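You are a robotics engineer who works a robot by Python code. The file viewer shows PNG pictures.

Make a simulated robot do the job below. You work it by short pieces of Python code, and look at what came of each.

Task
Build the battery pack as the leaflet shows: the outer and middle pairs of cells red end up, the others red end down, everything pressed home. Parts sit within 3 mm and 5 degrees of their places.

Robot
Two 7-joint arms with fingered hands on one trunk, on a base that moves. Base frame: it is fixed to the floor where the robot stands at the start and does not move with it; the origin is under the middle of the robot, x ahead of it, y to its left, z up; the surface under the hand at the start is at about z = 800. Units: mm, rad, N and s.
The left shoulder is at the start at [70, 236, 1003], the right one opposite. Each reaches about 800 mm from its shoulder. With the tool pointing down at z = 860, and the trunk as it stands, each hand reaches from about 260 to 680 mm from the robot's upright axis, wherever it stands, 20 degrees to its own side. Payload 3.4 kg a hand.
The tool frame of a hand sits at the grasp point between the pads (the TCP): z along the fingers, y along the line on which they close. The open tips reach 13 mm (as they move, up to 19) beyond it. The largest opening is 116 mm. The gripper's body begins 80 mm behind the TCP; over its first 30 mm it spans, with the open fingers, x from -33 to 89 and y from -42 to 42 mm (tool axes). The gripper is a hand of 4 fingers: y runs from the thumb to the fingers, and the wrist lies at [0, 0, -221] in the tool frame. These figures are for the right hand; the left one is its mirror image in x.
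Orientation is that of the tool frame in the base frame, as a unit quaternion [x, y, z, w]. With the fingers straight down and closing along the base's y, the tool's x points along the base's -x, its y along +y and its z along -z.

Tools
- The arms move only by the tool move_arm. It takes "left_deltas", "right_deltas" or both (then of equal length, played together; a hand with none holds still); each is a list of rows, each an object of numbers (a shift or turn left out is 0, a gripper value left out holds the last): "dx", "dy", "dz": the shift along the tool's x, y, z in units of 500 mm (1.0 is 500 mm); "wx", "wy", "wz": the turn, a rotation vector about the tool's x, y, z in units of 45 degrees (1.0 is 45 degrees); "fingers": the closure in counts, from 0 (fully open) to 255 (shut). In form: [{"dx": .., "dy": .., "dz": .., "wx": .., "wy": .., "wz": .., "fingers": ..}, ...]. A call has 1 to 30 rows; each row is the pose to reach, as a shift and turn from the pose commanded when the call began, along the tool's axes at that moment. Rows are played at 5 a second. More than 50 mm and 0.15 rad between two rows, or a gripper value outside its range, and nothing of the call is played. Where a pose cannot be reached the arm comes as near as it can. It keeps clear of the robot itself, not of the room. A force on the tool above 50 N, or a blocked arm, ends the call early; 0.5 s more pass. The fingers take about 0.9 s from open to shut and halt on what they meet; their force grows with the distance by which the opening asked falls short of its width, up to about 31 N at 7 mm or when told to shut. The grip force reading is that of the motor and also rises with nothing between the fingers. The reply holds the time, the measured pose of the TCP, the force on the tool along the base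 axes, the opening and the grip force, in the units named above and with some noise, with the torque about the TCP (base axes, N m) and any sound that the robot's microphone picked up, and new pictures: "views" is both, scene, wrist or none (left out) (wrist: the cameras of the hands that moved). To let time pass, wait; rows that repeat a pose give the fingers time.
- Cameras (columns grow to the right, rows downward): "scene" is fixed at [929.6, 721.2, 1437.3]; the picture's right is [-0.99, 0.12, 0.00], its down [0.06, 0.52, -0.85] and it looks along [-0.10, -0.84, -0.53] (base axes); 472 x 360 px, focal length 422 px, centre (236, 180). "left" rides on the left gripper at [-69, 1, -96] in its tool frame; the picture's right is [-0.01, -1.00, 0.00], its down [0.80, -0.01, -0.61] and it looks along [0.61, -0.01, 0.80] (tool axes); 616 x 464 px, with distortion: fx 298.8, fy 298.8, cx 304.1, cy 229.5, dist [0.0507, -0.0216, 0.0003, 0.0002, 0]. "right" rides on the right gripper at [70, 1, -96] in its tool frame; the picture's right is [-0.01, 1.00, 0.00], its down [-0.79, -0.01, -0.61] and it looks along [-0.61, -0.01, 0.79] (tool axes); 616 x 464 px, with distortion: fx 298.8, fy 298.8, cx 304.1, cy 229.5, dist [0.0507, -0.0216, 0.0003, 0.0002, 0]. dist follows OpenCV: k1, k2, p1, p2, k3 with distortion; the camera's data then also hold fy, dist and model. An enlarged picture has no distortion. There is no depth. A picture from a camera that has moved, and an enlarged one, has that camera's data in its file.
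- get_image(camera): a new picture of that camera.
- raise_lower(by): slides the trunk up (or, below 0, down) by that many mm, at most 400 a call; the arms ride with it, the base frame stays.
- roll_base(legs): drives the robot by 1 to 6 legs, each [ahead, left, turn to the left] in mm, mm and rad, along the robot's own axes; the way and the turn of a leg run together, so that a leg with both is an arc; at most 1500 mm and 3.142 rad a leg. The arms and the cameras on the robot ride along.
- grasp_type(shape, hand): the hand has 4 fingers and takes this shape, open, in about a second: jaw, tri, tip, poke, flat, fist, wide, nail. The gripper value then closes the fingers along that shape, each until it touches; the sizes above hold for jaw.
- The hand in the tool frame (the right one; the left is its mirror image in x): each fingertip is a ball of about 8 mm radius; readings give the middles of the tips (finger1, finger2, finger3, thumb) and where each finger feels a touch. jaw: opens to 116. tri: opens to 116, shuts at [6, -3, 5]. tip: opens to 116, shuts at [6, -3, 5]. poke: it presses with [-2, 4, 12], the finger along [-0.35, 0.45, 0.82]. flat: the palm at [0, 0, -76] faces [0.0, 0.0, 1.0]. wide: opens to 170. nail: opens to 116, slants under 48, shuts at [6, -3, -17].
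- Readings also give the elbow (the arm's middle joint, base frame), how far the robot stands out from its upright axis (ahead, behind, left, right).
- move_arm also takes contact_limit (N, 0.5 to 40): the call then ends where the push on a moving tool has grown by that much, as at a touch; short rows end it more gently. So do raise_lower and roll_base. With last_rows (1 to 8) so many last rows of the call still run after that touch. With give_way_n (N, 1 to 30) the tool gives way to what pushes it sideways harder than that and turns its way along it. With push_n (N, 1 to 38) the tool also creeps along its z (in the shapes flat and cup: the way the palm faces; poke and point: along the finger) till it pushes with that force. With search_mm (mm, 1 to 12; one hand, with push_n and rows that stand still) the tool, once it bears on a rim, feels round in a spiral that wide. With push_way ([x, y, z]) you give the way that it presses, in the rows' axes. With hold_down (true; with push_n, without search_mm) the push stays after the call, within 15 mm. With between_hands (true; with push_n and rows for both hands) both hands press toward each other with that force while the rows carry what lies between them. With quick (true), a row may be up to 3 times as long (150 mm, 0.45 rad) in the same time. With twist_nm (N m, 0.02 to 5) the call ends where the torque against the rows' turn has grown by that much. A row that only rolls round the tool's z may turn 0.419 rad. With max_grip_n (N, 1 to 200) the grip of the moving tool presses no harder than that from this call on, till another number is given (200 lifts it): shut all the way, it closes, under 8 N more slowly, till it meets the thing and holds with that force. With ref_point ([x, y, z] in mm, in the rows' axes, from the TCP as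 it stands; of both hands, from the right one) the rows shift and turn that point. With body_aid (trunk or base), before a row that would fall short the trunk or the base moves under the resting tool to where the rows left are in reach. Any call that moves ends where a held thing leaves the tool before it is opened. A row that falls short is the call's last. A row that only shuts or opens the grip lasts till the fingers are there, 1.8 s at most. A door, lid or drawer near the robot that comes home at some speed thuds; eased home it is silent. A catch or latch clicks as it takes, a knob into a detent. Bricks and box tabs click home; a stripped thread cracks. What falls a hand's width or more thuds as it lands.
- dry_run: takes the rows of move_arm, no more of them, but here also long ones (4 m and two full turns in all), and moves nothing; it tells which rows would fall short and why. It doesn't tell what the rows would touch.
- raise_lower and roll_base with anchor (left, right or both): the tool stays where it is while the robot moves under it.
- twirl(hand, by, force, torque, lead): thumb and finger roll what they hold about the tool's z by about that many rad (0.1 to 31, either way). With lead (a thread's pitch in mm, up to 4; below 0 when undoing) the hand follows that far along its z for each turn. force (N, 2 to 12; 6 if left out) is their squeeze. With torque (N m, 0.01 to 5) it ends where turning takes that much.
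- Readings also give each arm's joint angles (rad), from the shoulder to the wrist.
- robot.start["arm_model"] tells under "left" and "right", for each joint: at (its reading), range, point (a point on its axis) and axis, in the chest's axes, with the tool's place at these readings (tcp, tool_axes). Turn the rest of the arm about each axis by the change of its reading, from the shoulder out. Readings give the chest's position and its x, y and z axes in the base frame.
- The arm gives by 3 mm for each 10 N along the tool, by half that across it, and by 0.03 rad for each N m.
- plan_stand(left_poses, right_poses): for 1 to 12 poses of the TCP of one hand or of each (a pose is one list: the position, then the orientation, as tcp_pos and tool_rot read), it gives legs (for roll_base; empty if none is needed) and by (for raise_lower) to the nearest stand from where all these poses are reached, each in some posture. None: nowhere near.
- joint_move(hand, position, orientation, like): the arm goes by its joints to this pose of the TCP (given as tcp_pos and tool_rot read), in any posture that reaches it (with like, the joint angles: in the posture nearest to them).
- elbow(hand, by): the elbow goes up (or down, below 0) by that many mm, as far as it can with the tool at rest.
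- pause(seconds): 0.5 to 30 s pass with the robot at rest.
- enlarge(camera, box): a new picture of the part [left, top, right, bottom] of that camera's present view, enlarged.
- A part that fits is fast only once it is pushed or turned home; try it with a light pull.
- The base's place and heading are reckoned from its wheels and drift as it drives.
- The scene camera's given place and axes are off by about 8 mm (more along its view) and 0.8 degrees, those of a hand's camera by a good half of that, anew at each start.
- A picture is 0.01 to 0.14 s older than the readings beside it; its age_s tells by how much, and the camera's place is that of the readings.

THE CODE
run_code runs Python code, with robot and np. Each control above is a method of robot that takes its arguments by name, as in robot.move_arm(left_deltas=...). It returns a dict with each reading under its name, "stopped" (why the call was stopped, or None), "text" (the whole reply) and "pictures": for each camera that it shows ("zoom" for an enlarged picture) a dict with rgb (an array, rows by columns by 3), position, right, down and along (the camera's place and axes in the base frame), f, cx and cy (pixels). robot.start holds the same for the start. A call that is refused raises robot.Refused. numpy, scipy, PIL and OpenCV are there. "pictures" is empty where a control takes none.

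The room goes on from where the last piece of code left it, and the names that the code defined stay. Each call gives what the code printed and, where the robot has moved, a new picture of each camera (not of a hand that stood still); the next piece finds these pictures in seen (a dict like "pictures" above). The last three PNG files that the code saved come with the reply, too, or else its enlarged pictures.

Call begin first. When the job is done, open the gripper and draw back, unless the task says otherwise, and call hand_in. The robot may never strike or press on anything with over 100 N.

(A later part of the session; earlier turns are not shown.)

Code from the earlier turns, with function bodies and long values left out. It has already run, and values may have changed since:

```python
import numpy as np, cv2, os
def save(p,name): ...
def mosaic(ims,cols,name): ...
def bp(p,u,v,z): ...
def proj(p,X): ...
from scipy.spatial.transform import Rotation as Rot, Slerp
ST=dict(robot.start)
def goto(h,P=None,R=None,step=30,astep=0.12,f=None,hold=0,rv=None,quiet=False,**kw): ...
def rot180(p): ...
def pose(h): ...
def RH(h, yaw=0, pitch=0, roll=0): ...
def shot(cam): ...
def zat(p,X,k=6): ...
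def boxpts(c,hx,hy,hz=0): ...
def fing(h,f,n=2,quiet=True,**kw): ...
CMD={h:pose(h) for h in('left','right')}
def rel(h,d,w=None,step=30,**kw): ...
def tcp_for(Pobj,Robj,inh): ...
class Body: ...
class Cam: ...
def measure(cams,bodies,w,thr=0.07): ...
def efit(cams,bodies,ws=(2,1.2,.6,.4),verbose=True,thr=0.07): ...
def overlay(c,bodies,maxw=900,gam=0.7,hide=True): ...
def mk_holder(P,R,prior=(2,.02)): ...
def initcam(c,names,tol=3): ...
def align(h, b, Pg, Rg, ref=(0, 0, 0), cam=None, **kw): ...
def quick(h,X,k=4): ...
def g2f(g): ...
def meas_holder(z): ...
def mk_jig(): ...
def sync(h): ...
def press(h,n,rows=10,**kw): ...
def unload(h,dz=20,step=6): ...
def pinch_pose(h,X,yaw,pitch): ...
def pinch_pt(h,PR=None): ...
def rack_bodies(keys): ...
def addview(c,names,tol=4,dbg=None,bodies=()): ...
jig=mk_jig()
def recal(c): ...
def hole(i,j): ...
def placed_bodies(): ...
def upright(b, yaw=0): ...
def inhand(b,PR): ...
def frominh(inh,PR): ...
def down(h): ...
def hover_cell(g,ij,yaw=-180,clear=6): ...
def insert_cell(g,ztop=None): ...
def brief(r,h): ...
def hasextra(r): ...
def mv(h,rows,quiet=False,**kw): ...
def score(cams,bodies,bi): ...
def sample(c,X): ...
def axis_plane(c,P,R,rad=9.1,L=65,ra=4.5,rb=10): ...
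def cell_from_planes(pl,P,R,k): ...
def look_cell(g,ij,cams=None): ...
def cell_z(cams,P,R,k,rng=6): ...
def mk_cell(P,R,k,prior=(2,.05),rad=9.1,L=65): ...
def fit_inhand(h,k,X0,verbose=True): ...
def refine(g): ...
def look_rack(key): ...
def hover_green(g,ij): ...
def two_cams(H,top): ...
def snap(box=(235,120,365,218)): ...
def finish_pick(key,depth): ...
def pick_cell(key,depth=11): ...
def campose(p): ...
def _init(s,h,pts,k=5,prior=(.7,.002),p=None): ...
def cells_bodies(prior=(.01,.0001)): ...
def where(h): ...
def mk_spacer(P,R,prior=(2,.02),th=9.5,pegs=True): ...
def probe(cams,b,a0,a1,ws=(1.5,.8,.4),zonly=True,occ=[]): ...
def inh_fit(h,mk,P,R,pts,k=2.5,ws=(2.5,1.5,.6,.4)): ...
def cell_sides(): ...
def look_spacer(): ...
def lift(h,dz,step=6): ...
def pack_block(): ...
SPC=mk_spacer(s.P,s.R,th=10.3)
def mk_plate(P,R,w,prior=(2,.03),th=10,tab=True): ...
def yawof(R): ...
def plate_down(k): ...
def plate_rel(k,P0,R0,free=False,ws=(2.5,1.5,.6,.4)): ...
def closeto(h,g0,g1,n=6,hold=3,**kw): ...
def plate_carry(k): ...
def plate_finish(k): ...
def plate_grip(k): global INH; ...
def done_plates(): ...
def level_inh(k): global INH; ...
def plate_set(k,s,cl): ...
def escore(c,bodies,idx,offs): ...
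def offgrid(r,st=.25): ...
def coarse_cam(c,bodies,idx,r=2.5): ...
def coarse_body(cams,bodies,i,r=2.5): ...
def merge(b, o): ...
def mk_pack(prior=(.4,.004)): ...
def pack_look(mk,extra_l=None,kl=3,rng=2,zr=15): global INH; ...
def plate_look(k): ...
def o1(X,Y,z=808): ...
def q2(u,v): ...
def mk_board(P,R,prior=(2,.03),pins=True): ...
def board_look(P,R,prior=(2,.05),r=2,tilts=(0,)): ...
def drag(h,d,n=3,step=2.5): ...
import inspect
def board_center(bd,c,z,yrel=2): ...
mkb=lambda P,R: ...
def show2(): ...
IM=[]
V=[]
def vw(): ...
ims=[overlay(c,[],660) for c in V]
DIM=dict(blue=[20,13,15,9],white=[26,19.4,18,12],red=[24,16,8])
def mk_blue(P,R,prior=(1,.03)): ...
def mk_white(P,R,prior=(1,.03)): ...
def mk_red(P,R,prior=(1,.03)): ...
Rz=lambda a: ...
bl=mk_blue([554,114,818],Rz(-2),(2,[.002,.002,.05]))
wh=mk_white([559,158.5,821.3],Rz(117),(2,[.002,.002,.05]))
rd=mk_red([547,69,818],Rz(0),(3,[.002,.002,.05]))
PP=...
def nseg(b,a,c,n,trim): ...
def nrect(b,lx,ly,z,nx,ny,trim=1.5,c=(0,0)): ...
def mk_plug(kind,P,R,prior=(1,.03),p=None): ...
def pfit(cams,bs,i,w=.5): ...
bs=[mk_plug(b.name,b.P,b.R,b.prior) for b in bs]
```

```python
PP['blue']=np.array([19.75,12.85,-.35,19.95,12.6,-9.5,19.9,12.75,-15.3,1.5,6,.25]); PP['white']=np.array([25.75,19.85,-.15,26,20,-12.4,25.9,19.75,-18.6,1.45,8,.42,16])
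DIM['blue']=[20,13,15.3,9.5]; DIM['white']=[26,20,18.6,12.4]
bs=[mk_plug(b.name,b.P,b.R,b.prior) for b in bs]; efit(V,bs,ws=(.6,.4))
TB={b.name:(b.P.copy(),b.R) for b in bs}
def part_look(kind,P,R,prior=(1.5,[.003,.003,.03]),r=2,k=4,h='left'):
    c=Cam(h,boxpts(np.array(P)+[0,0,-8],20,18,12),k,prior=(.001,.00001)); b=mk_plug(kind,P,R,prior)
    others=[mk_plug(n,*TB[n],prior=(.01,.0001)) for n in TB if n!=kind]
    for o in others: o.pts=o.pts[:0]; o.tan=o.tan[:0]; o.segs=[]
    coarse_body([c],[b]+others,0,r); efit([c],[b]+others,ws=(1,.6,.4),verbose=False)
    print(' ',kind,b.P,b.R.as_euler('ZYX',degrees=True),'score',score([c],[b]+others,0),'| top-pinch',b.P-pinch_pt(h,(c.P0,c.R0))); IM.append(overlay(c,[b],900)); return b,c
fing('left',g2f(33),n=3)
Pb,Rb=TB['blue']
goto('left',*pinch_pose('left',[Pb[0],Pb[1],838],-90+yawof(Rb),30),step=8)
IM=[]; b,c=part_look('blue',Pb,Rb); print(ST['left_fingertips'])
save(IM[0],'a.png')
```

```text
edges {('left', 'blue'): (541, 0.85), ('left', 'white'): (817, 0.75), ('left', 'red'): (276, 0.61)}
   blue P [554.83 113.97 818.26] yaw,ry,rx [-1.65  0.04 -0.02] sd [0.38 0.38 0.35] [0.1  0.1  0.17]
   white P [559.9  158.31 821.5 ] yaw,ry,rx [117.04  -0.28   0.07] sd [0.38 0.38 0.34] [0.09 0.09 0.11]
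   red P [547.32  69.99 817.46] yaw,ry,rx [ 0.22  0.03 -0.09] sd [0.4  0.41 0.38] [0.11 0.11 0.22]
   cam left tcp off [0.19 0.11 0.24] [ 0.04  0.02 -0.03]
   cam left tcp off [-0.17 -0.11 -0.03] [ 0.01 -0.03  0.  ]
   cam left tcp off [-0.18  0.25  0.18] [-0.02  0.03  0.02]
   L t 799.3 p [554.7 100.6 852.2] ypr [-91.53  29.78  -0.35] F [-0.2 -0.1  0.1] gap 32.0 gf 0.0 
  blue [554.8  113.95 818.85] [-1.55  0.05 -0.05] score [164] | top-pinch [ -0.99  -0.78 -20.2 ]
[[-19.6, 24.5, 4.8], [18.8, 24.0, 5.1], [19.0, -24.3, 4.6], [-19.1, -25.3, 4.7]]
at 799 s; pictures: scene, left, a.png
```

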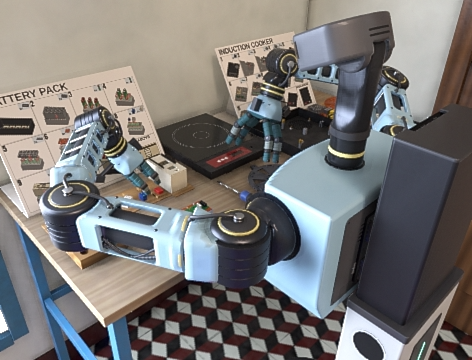

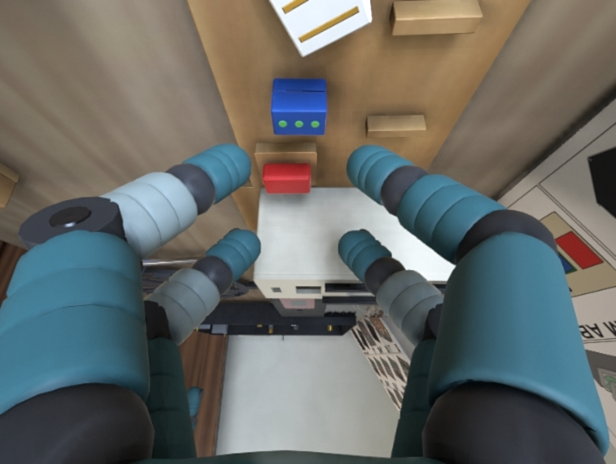

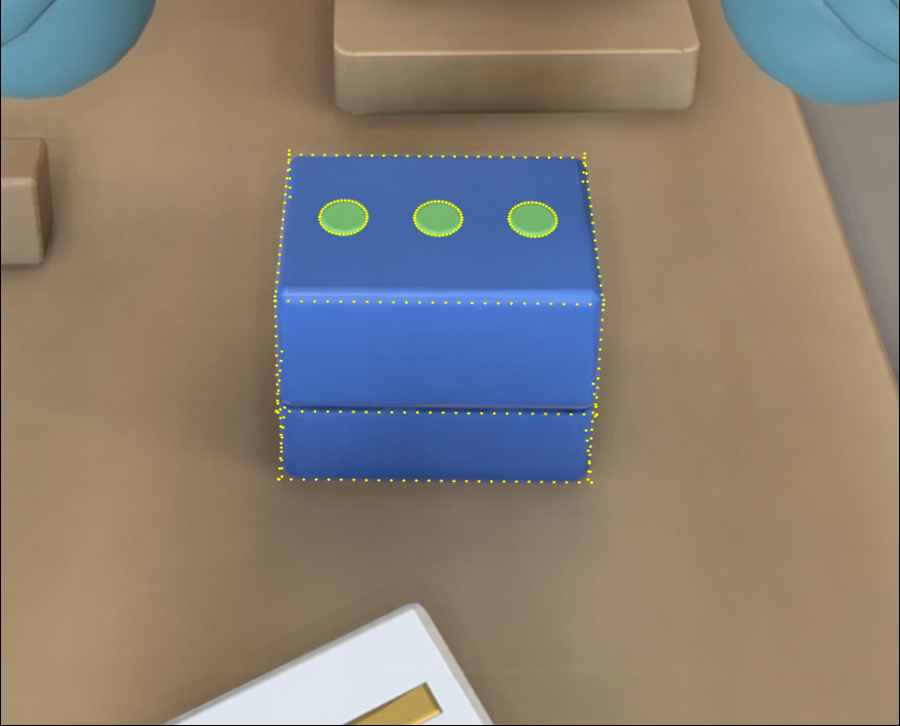

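```python
d=b.P-pinch_pt('left',(c.P0,c.R0))
r=rel('left',[d[0],d[1],-14],step=4,alpha=0,quiet=True)
r=rel('left',[0,0,d[2]+14-4.5],step=1,contact_limit=2.5,alpha=0); print(r.get('left_touch'))
IM=[]; b,c=part_look('blue',b.P,b.R); save(IM[0],'a.png')
```

```text
L t 803.0 p [553.6  99.1 827.9] ypr [-91.63  29.82  -0.09] F [ 0.4 -0.9  2.5] gap 32.0 gf 0.2 
[[-22.6, 27.3, 14.4], None, None, [-22.9, -27.2, 13.9]]
  blue [554.58 113.63 817.28] [-1.55  0.04 -0.08] score [155] | top-pinch [0.5  0.24 3.93]
at 803 s; pictures: scene, left, a.png
```

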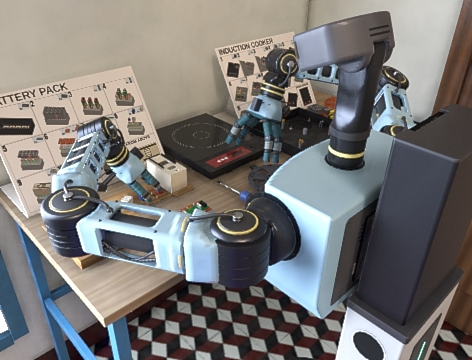

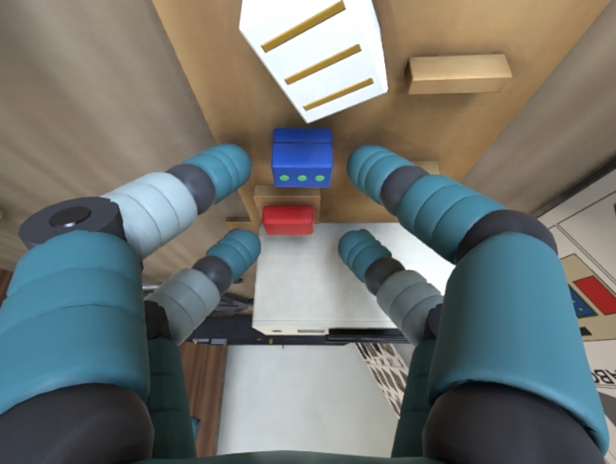

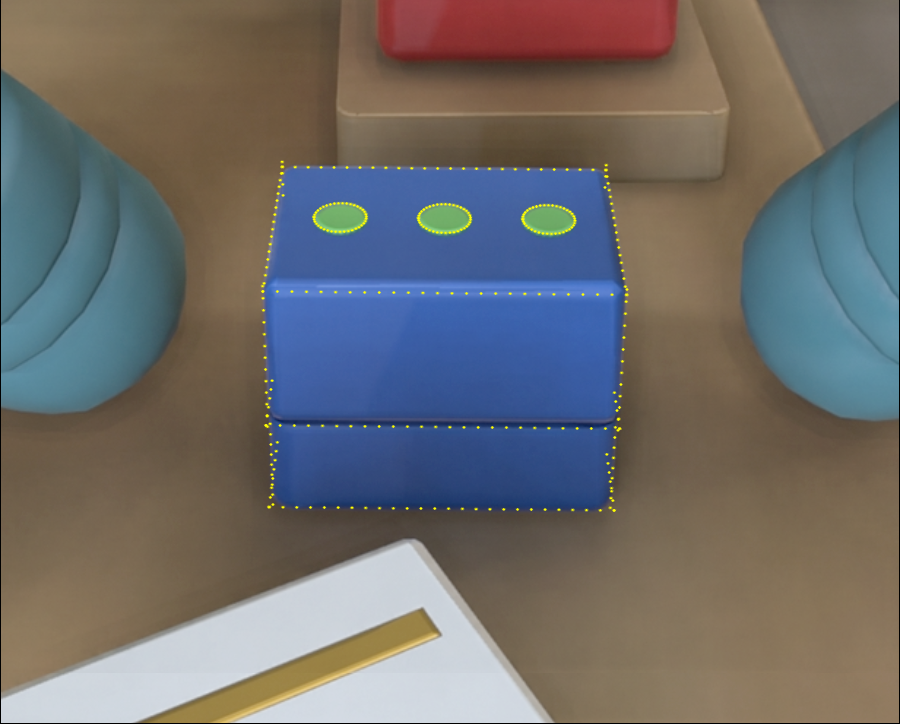

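```python
rel('left',[0.4,0.1,1.3],alpha=0,quiet=True)
r=fing('left',g2f(22.5),n=2,max_grip_n=9)
r=fing('left',255,n=3,quiet=False,max_grip_n=9); print(r.get('left_touch'),r['left_fingertips'])
IM=[]; b,c=part_look('blue',b.P,b.R,prior=(1.5,.03)); INH=inhand(b,c.tcp())
lift('left',12,step=2); print(ST['left_touch'])
P,R=frominh(INH,pose('left')); b,c=part_look('blue',P,R,prior=(1.5,.03)); INH=inhand(b,c.tcp()); show2()
```

```text
L t 806.1 p [553.8  99.8 827. ] ypr [-91.69  29.77  -0.3 ] F [-0.4  0.   0. ] gap 13.0 gf 9.3 
[[-19.4, 10.0, 4.0], None, None, [-19.3, -10.2, 3.7]] [[-18.8, 15.0, 4.2], [18.6, 6.0, 3.7], [19.5, -6.0, 3.9], [-18.4, -16.0, 4.2]]
  blue [553.59 114.49 818.23] [-1.2   0.04 -1.26] score [128] | top-pinch [-0.31  0.33  4.95]
   L t 807.8 p [552.8 100.5 840.2] ypr [-91.69  29.77  -0.3 ] F [0.3 0.1 0.2] gap 11.9 gf 8.9 
[[-19.4, 10.5, 3.9], None, None, [-19.3, -10.1, 4.5]]
  blue [553.55 115.09 832.09] [-0.48 -1.26 -1.49] score [141] | top-pinch [-0.48  0.25  4.71]
at 808 s; pictures: scene, left, a.png
```

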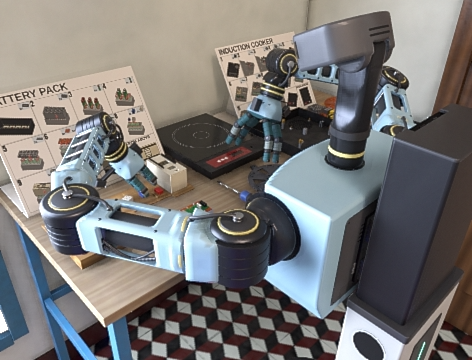

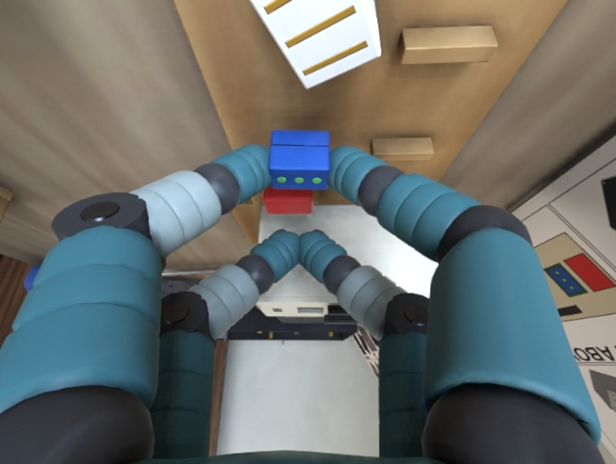

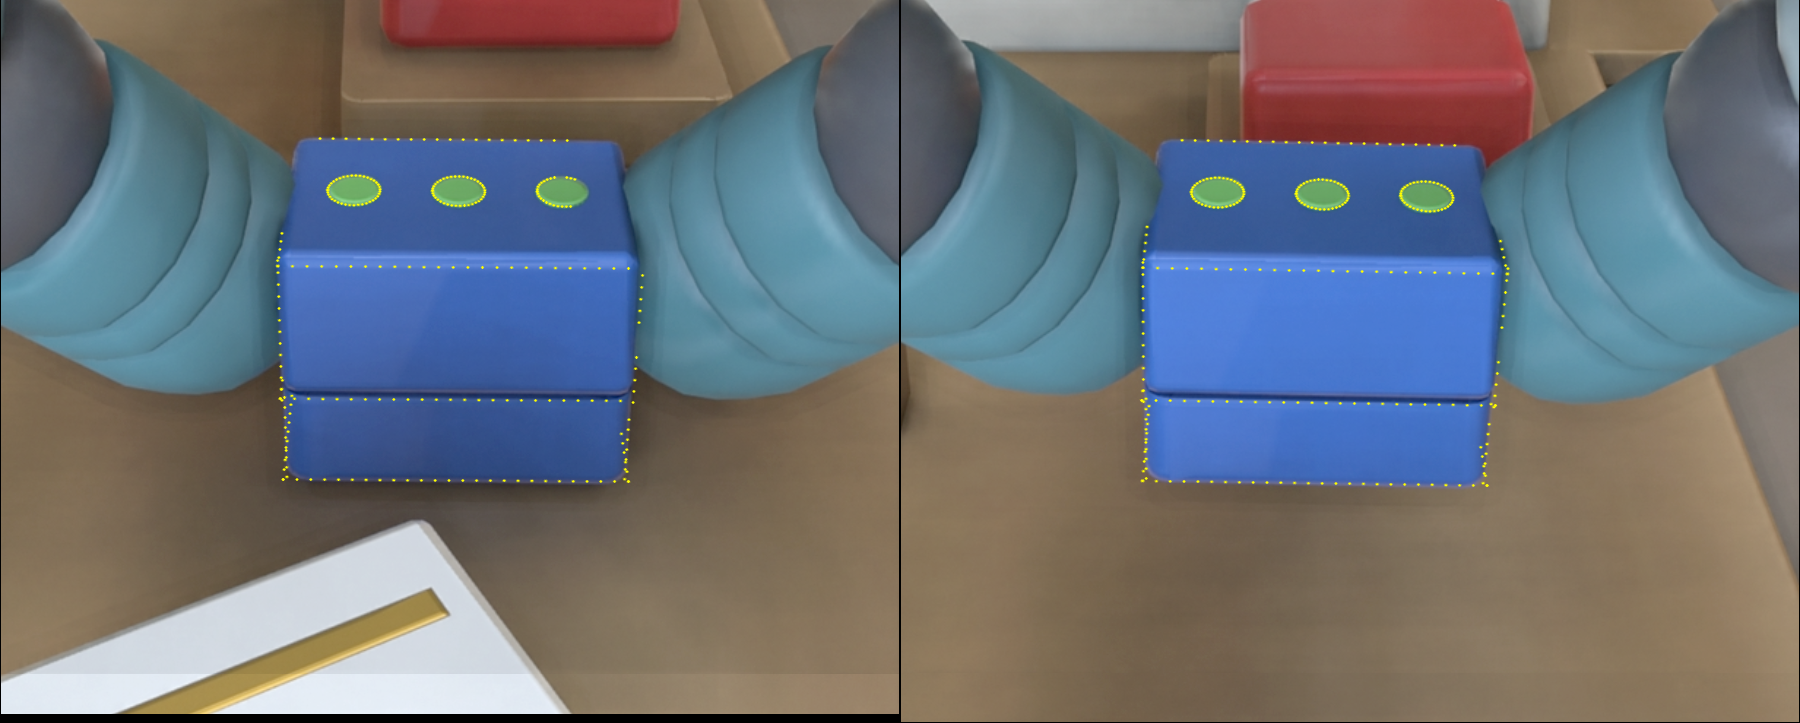

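```python
del TB['blue']
BRD=(SPC.W([-.37,.2,4.0]),SPC.R)
PLUGY=dict(blue=25.5,white=-10.2); ON={}
def plug_look(kind,kl=3,prior=(1,.03),rng=1.5):
    global INH,BRD
    P,R=frominh(INH,pose('left'))
    pts=np.r_[boxpts(SPC.P+[0,0,3],26,53,10),boxpts(P+[0,0,-8],14,11,10)]
    cl=Cam('left',[pts],kl); cr=Cam('right',np.r_[pts,boxpts([343,60,822],46,8)],6)
    pk=mk_pack(); blk=pack_block(); bd=mk_board(*BRD,prior=(.3,.003)); P,R=frominh(INH,(cl.P0,cl.R0)); s=mk_plug(kind,P,R,prior)
    on=[mk_plug(k,*ON[k],prior=(.3,.01)) for k in ON if k!=kind]
    bs=[jig,pk,bd,s,blk]+on
    for c in(cl,cr): coarse_cam(c,bs,[0,1,2])
    s0=Body('o',P,R,prior=(.01,.0001)); s0.occ=[(t,c,h+1.5) for t,c,h in s.occ]
    efit([cl,cr],[jig,pk,bd,s0,blk]+on,ws=(.8,.6,.4),verbose=False)
    s.P,s.R=frominh(INH,cl.tcp()); coarse_body([cl,cr],bs,3,rng)
    efit([cl,cr],bs,ws=(.8,.6,.4),verbose=False); INH=inhand(s,cl.tcp())
    SPC.P,SPC.R=pk.P.copy(),pk.R; BRD=(bd.P.copy(),bd.R)
    H=DIM[kind][2]; e=bd.R.inv().apply(s.W([0,0,-H])-bd.W([0,PLUGY[kind],0]))
    print(' scores',[score([cl,cr],bs,i) for i in range(4)],'| board',bd.P,bd.R.as_euler('ZYX',degrees=True),'\n plug bottom vs place',e,(bd.R.inv()*s.R).as_euler('ZYX',degrees=True),'top-pinch',s.P-pinch_pt('left',cl.tcp()))
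    IM.extend([overlay(cl,bs,1000),overlay(cr,bs,1000)]); return s,cl,e
def brdW(v): return BRD[0]+BRD[1].apply(v)
lift('left',100,step=12)
Pt,Rt=tcp_for(brdW([0,25.5,15.3+18]),Rz(yawof(BRD[1])),INH); print(Pt)
goto('left',[Pt[0],Pt[1],CMD['left'][0][2]],Rt,step=15)
goto('right',[343,-75,925],RH('right',90,24),quiet=True)
goto('left',Pt,step=5); print(ST['left_touch'])
IM=[]; s,cl,e=plug_look('blue'); show2()
```

```text
L t 810.1 p [552.8 100.4 933.3] ypr [-91.69  29.77  -0.3 ] F [-0.1 -0.3  0.4] gap 0.0 gf 0.0 STOP: stopped in row 9 (left hand): the held thing left the tool; the comman
[342.02 138.76 920.75]
   L t 813.7 p [341.7 139.3 931.6] ypr [-90.22  28.64  -1.07] F [-0.1 -0.  -0.3] gap 0.0 gf 8.8 
   L t 815.6 p [341.9 138.3 918.4] ypr [-90.14  28.68  -1.35] F [ 0.2 -0.1  0.9] gap 0.0 gf 9.5 
[[-19.4, 10.5, 3.9], None, None, [-19.3, -10.1, 4.5]]
 scores [[62, 177], [232, 381], [119, 164], [26, 12]] | board [341.99 127.53 879.37] [ 0.56 -0.03 -0.08] 
 plug bottom vs place [ 2.04  0.81 17.98] [ 0.46 -0.49  0.44] top-pinch [ 1.41 -0.5   6.02]
at 816 s; pictures: scene, right, left, a.png
```

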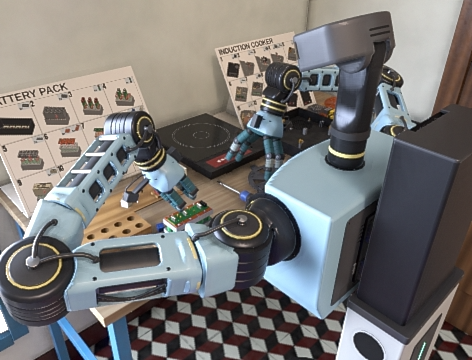

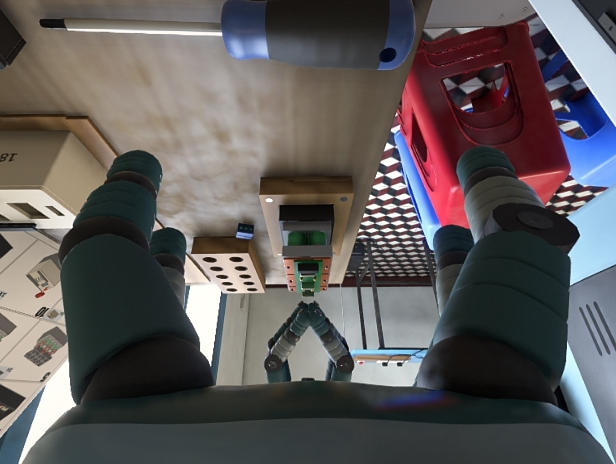

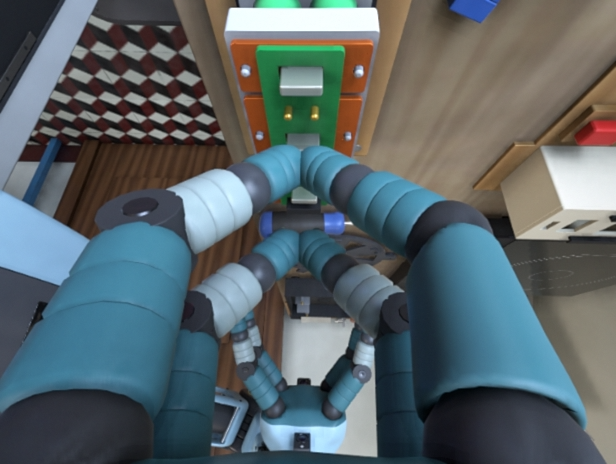

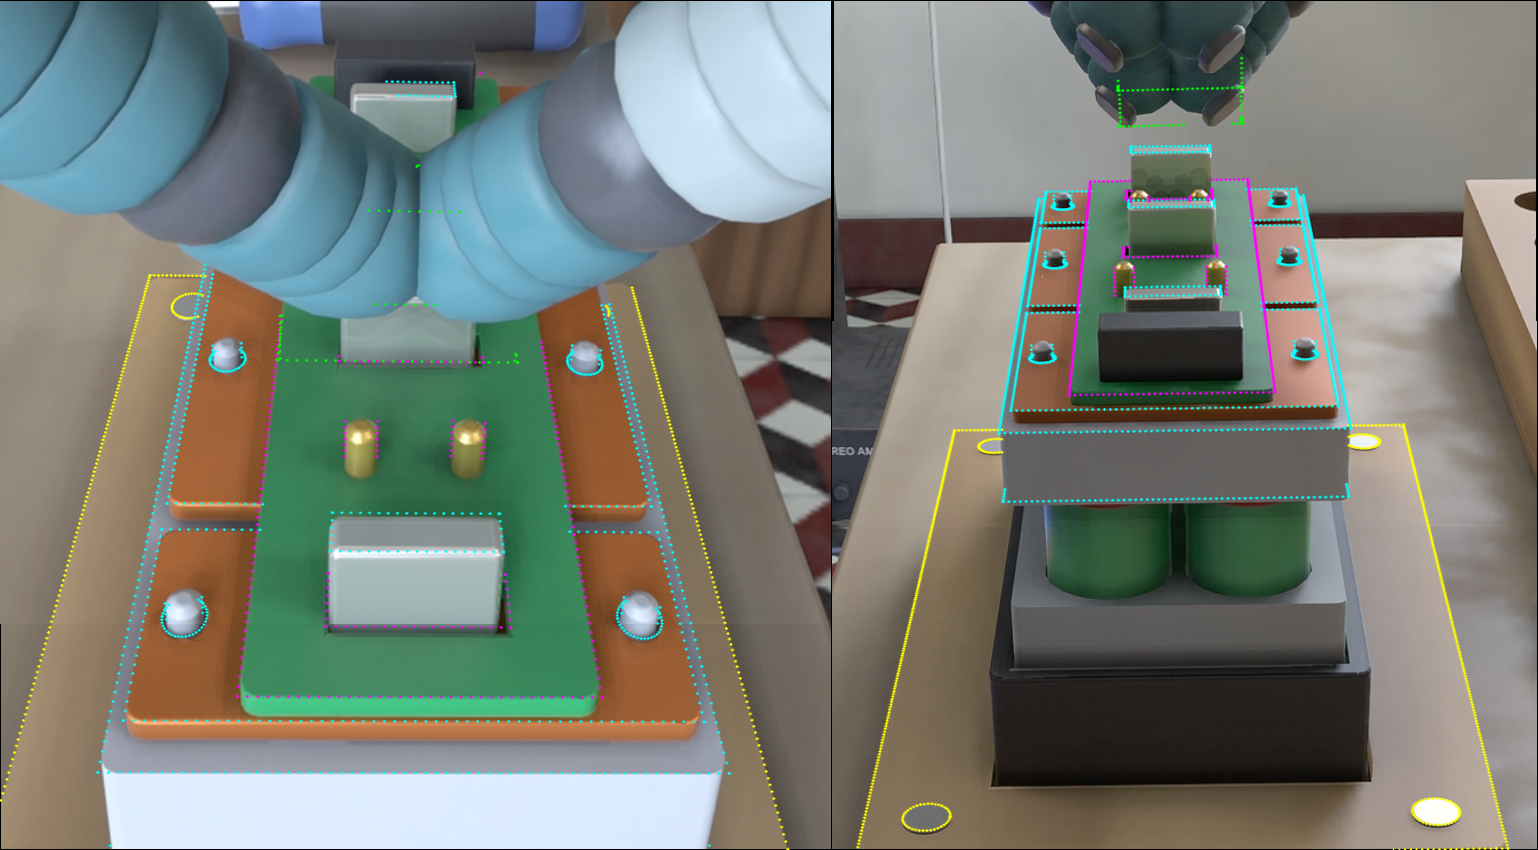

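```python
lift('left',25,step=10); fing('left',0,n=3)
goto('left',[440,130,900],RH('left',-90,5),step=15)
p=shot('left'); save(cv2.resize(rot180(p['rgb']),(1232,928)),'a.png')
q=shot('right'); save(rot180(zat(q,[440,170,810],5)['rgb']),'b.png')
```

```text
L t 816.5 p [343.2 139.3 944.3] ypr [-90.2   28.5   -1.15] F [-0.7  0.1 -0.1] gap 0.0 gf 8.6 
   L t 820.1 p [438.2 128.9 900.4] ypr [-89.65   5.    -0.21] F [ 0.6 -0.1 -0.4] gap 115.8 gf 0.1
at 820 s; pictures: scene, left, a.png, b.png
```

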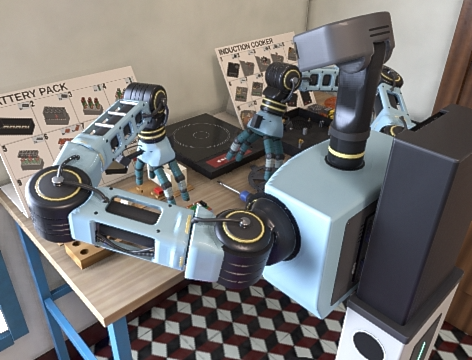

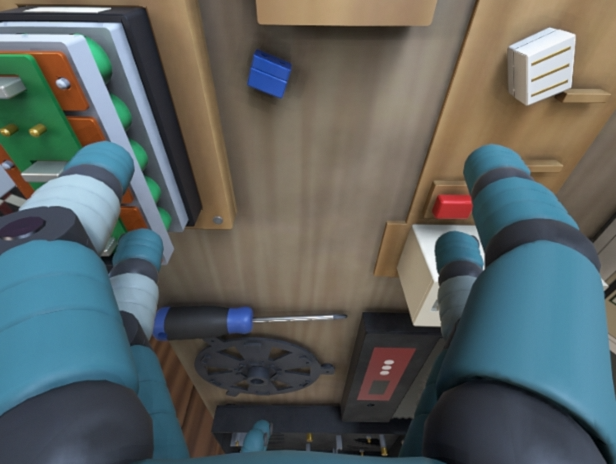

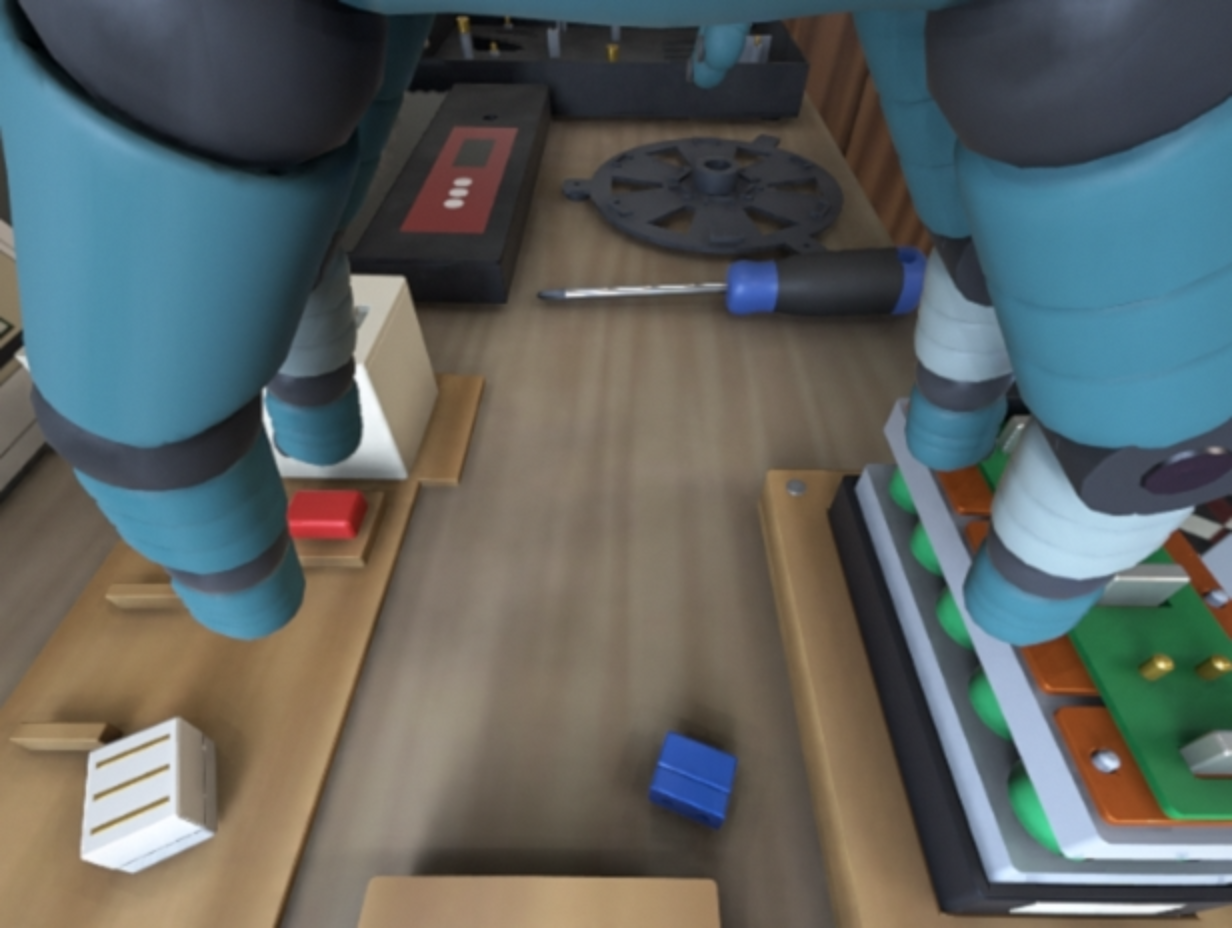

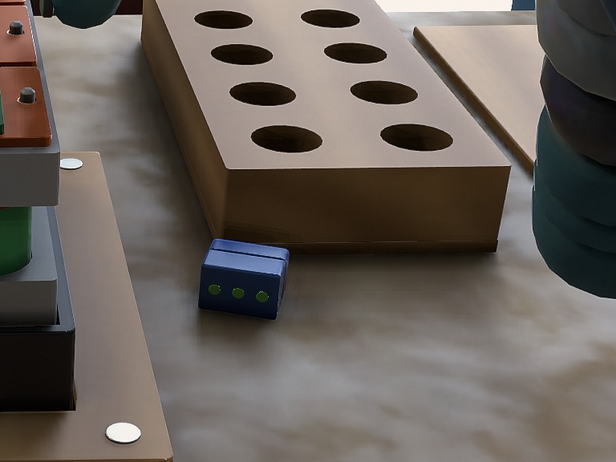

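```python
class Halt(Exception): pass
def chk(r):
    if r['stopped']: raise Halt(r['stopped'])
    return r
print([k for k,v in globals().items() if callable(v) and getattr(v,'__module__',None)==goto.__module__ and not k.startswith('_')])
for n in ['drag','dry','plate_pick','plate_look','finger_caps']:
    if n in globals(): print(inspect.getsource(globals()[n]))
p=shot('left'); 
X=bp(p,616-693/2,464-780/2,812); print(X)
Rl=lambda a:Rz(a)*Rot.from_euler('x',90,degrees=True)   # top faces -Y
P0=np.array([X[0],X[1],805.8])+Rl(-20).apply([0,0,7.6])
cl=Cam('left',[boxpts(P0,22,22,10),boxpts([380,150,815],10,50,8)],4,prior=(.5,.002)); cr=Cam('right',[boxpts(P0,22,22,10),boxpts([380,100,815],10,50,8)],6,prior=(.5,.002))
best=None
for a in(-26,-20,-14):
    b=mk_plug('blue',P0,Rl(a),(3,[.003,.003,.1])); coarse_body([cl,cr],[b],0,3); cl.D[:]=0; cr.D[:]=0; efit([cl,cr],[b],ws=(1.5,1,.6,.4),verbose=False); s=sum(score([cl,cr],[b],0))
    if best is None or s>best[0]: best=(s,b)
b=best[1]; efit([cl,cr],[b],ws=(.6,.4)); print('centre',b.W([0,0,-7.65]))
IM=[overlay(cl,[b,jig],900),overlay(cr,[b,jig],900)]; show2()
print('rack corners',bp(p,616-718/2,464-880/2,823),bp(p,616-370/2,464-877/2,823)); print('jig',jig.P,jig.segs[:4])
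```

```text
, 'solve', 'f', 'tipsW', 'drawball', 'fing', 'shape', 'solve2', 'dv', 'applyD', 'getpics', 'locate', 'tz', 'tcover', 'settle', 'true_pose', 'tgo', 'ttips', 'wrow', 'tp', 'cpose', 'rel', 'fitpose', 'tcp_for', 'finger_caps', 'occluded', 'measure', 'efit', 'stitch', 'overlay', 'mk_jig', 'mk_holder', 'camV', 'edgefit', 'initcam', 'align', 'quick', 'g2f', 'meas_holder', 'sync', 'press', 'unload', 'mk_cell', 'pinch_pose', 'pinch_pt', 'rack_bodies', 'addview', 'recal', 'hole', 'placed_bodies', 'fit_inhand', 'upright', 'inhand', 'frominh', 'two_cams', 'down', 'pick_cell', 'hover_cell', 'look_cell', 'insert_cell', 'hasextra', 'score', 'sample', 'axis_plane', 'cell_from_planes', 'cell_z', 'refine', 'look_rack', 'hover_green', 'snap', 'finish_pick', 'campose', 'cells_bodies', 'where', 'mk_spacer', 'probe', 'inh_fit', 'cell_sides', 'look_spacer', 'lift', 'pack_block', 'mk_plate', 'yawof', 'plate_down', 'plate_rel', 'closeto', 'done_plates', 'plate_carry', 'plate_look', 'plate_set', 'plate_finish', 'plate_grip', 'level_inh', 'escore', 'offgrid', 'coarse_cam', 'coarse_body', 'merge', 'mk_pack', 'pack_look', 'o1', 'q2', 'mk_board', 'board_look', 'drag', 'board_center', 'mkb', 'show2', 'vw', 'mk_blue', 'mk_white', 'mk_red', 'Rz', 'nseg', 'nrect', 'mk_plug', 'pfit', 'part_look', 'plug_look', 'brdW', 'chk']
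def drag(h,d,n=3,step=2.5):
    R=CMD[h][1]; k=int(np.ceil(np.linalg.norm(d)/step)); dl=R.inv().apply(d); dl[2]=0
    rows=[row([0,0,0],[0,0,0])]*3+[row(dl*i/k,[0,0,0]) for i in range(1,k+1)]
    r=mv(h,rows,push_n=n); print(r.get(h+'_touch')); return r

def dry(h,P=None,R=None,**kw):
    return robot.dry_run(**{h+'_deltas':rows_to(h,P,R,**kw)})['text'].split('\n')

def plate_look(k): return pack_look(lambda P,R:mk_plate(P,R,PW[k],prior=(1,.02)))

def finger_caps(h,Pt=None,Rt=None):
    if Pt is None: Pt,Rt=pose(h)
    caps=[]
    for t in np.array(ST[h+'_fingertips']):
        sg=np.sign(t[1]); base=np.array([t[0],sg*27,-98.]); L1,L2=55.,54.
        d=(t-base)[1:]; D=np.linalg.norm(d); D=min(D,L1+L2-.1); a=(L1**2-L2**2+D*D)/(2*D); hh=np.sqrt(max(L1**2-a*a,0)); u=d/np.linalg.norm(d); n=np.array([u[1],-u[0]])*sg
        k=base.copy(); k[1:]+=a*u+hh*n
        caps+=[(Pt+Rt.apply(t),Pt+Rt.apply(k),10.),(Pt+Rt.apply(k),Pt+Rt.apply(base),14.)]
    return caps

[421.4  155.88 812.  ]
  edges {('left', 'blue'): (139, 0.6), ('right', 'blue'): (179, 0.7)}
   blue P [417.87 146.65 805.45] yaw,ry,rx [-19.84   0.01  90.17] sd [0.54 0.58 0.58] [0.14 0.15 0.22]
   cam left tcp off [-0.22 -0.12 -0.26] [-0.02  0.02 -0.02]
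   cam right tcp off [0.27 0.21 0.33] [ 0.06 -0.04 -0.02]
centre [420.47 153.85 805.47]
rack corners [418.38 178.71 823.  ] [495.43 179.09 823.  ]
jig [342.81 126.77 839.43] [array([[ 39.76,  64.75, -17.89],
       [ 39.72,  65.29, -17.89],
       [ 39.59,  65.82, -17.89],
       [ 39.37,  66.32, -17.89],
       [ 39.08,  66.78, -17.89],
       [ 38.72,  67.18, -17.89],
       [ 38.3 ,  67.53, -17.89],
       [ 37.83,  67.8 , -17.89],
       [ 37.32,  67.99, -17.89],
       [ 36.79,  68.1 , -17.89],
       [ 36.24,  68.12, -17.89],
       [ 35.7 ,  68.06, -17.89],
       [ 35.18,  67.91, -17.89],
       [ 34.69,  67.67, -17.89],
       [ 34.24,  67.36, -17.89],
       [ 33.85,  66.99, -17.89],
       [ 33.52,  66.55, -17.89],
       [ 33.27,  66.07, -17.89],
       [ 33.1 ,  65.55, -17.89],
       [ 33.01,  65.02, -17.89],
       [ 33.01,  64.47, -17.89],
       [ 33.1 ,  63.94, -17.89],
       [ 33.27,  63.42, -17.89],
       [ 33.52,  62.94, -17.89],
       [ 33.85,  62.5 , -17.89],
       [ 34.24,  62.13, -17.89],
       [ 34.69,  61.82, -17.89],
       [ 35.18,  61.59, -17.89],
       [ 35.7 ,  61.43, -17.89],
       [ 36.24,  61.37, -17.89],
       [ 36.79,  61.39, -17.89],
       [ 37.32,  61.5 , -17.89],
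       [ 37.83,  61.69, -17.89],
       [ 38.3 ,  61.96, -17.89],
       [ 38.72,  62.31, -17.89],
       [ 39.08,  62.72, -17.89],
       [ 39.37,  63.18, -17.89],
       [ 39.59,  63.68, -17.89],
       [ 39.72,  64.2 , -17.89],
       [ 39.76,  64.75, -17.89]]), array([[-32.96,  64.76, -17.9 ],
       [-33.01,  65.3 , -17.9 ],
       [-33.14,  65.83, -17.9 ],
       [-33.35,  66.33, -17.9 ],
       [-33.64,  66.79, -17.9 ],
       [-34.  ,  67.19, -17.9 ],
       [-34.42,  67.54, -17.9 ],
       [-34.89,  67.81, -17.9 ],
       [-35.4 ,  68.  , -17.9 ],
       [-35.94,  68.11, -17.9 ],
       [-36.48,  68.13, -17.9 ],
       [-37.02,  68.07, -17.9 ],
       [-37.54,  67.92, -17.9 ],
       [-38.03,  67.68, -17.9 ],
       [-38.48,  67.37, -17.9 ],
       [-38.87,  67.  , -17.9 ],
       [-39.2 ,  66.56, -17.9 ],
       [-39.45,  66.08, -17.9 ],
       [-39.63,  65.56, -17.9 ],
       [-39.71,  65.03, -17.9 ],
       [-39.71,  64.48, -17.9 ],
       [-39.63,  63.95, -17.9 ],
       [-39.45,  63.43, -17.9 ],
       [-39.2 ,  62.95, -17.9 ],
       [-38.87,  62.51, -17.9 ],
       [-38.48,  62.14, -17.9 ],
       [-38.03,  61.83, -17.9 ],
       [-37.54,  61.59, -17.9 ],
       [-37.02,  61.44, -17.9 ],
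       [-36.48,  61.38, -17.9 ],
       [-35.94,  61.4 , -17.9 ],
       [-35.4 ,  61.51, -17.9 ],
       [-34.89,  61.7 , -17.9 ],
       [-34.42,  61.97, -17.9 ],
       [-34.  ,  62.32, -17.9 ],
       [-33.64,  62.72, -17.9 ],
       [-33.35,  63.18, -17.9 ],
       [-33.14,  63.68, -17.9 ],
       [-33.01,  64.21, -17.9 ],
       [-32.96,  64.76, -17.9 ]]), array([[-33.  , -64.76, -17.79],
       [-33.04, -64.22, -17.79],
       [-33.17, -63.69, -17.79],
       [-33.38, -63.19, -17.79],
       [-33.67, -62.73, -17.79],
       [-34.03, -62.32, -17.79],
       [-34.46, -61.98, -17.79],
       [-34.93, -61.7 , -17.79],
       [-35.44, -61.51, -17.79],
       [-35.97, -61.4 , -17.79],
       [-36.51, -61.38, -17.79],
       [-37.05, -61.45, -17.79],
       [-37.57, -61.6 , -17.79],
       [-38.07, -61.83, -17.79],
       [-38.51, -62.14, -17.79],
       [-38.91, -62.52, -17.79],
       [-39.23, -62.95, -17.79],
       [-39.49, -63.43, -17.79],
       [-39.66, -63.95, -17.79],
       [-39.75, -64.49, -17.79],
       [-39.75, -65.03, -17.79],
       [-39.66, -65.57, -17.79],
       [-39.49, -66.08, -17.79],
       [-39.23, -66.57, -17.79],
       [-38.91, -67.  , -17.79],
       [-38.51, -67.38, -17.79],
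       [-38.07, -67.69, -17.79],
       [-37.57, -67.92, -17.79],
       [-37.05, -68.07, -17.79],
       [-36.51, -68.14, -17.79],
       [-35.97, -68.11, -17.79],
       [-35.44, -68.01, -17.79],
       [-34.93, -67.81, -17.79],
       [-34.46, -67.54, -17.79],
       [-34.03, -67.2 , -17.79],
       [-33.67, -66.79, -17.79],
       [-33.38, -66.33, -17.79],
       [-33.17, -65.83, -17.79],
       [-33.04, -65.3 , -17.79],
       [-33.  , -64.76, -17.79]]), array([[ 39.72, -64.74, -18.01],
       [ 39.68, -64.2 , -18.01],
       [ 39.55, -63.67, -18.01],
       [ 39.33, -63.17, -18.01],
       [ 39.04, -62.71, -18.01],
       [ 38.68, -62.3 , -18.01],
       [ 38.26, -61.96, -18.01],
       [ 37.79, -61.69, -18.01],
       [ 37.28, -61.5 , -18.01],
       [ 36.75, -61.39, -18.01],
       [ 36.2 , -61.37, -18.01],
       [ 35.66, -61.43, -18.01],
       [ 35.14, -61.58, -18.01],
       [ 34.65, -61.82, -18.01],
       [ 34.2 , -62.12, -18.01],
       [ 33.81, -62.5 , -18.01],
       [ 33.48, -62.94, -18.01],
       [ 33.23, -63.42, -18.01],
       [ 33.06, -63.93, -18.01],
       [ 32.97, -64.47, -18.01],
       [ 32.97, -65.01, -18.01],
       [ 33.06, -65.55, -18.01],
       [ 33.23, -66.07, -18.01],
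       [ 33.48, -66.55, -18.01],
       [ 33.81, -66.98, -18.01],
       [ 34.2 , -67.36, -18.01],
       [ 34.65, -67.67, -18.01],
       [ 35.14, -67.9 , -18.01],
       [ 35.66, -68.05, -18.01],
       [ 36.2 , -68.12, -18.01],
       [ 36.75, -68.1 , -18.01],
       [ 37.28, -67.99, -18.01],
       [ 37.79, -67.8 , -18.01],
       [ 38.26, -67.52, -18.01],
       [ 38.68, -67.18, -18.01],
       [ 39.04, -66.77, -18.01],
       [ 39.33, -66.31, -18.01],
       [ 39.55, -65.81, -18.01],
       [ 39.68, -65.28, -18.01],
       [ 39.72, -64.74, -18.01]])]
at 820 s; pictures: a.png
```

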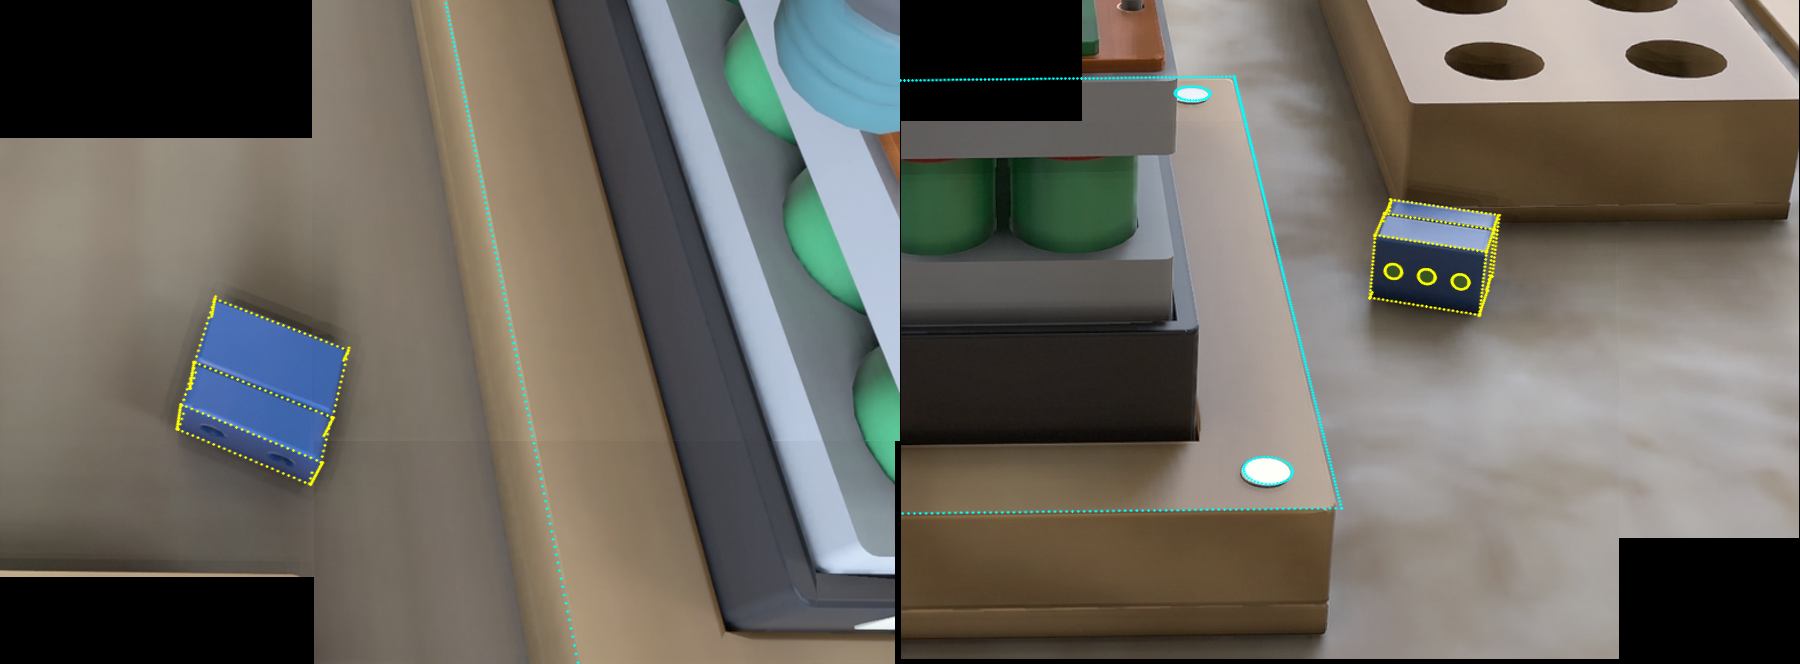

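```python
BLU=(b.P.copy(),b.R)
print(robot.start['arm_model']['right'] if False else '')
FAR={'left':np.array([19.,0,4.5]),'right':np.array([-19.,0,4.5])}
def far_pose(h,X,yaw,pitch):
    R=RH(h,yaw,pitch); return np.array(X,float)-R.apply(FAR[h]),R
def quatW(P,R): return None
```

```text
at 820 s; pictures: none, as the robot has not moved
```

```python
C=BLU[0]+BLU[1].apply([0,0,-7.65]); print(C)
fing('left',g2f(7),n=4,max_grip_n=4)
chk(goto('left',*pinch_pose('left',[C[0]+1,C[1],862],-90,12),step=10))
goto('right',[410,-75,925],RH('right',90,24),quiet=True)
q=shot('right'); z=zat(q,[415,140,880],2.2); im=z['rgb'].copy()
for x in (366.3,376,386):
    for yy,col in((118,(255,255,0)),(156,(0,255,255))):
        a,bb=proj(z,np.array([[x,yy,860],[x,yy,960]])); cv2.line(im,tuple(a.astype(int)),tuple(bb.astype(int)),col,1)
save(cv2.resize(rot180(im),(1232,928)),'a.png'); print(ST['left_fingertips'])
```

```text
[420.47 153.85 805.47]
   L t 823.8 p [420.7 135.1 870.1] ypr [-89.89  11.87   0.08] F [-0.5 -0.  -0.6] gap 5.6 gf 0.1 
[[-19.0, 12.0, 5.2], [19.0, 12.0, 4.7], [19.8, -12.2, 5.1], [-18.1, -12.0, 4.5]]
at 825 s; pictures: scene, right, left, a.png
```

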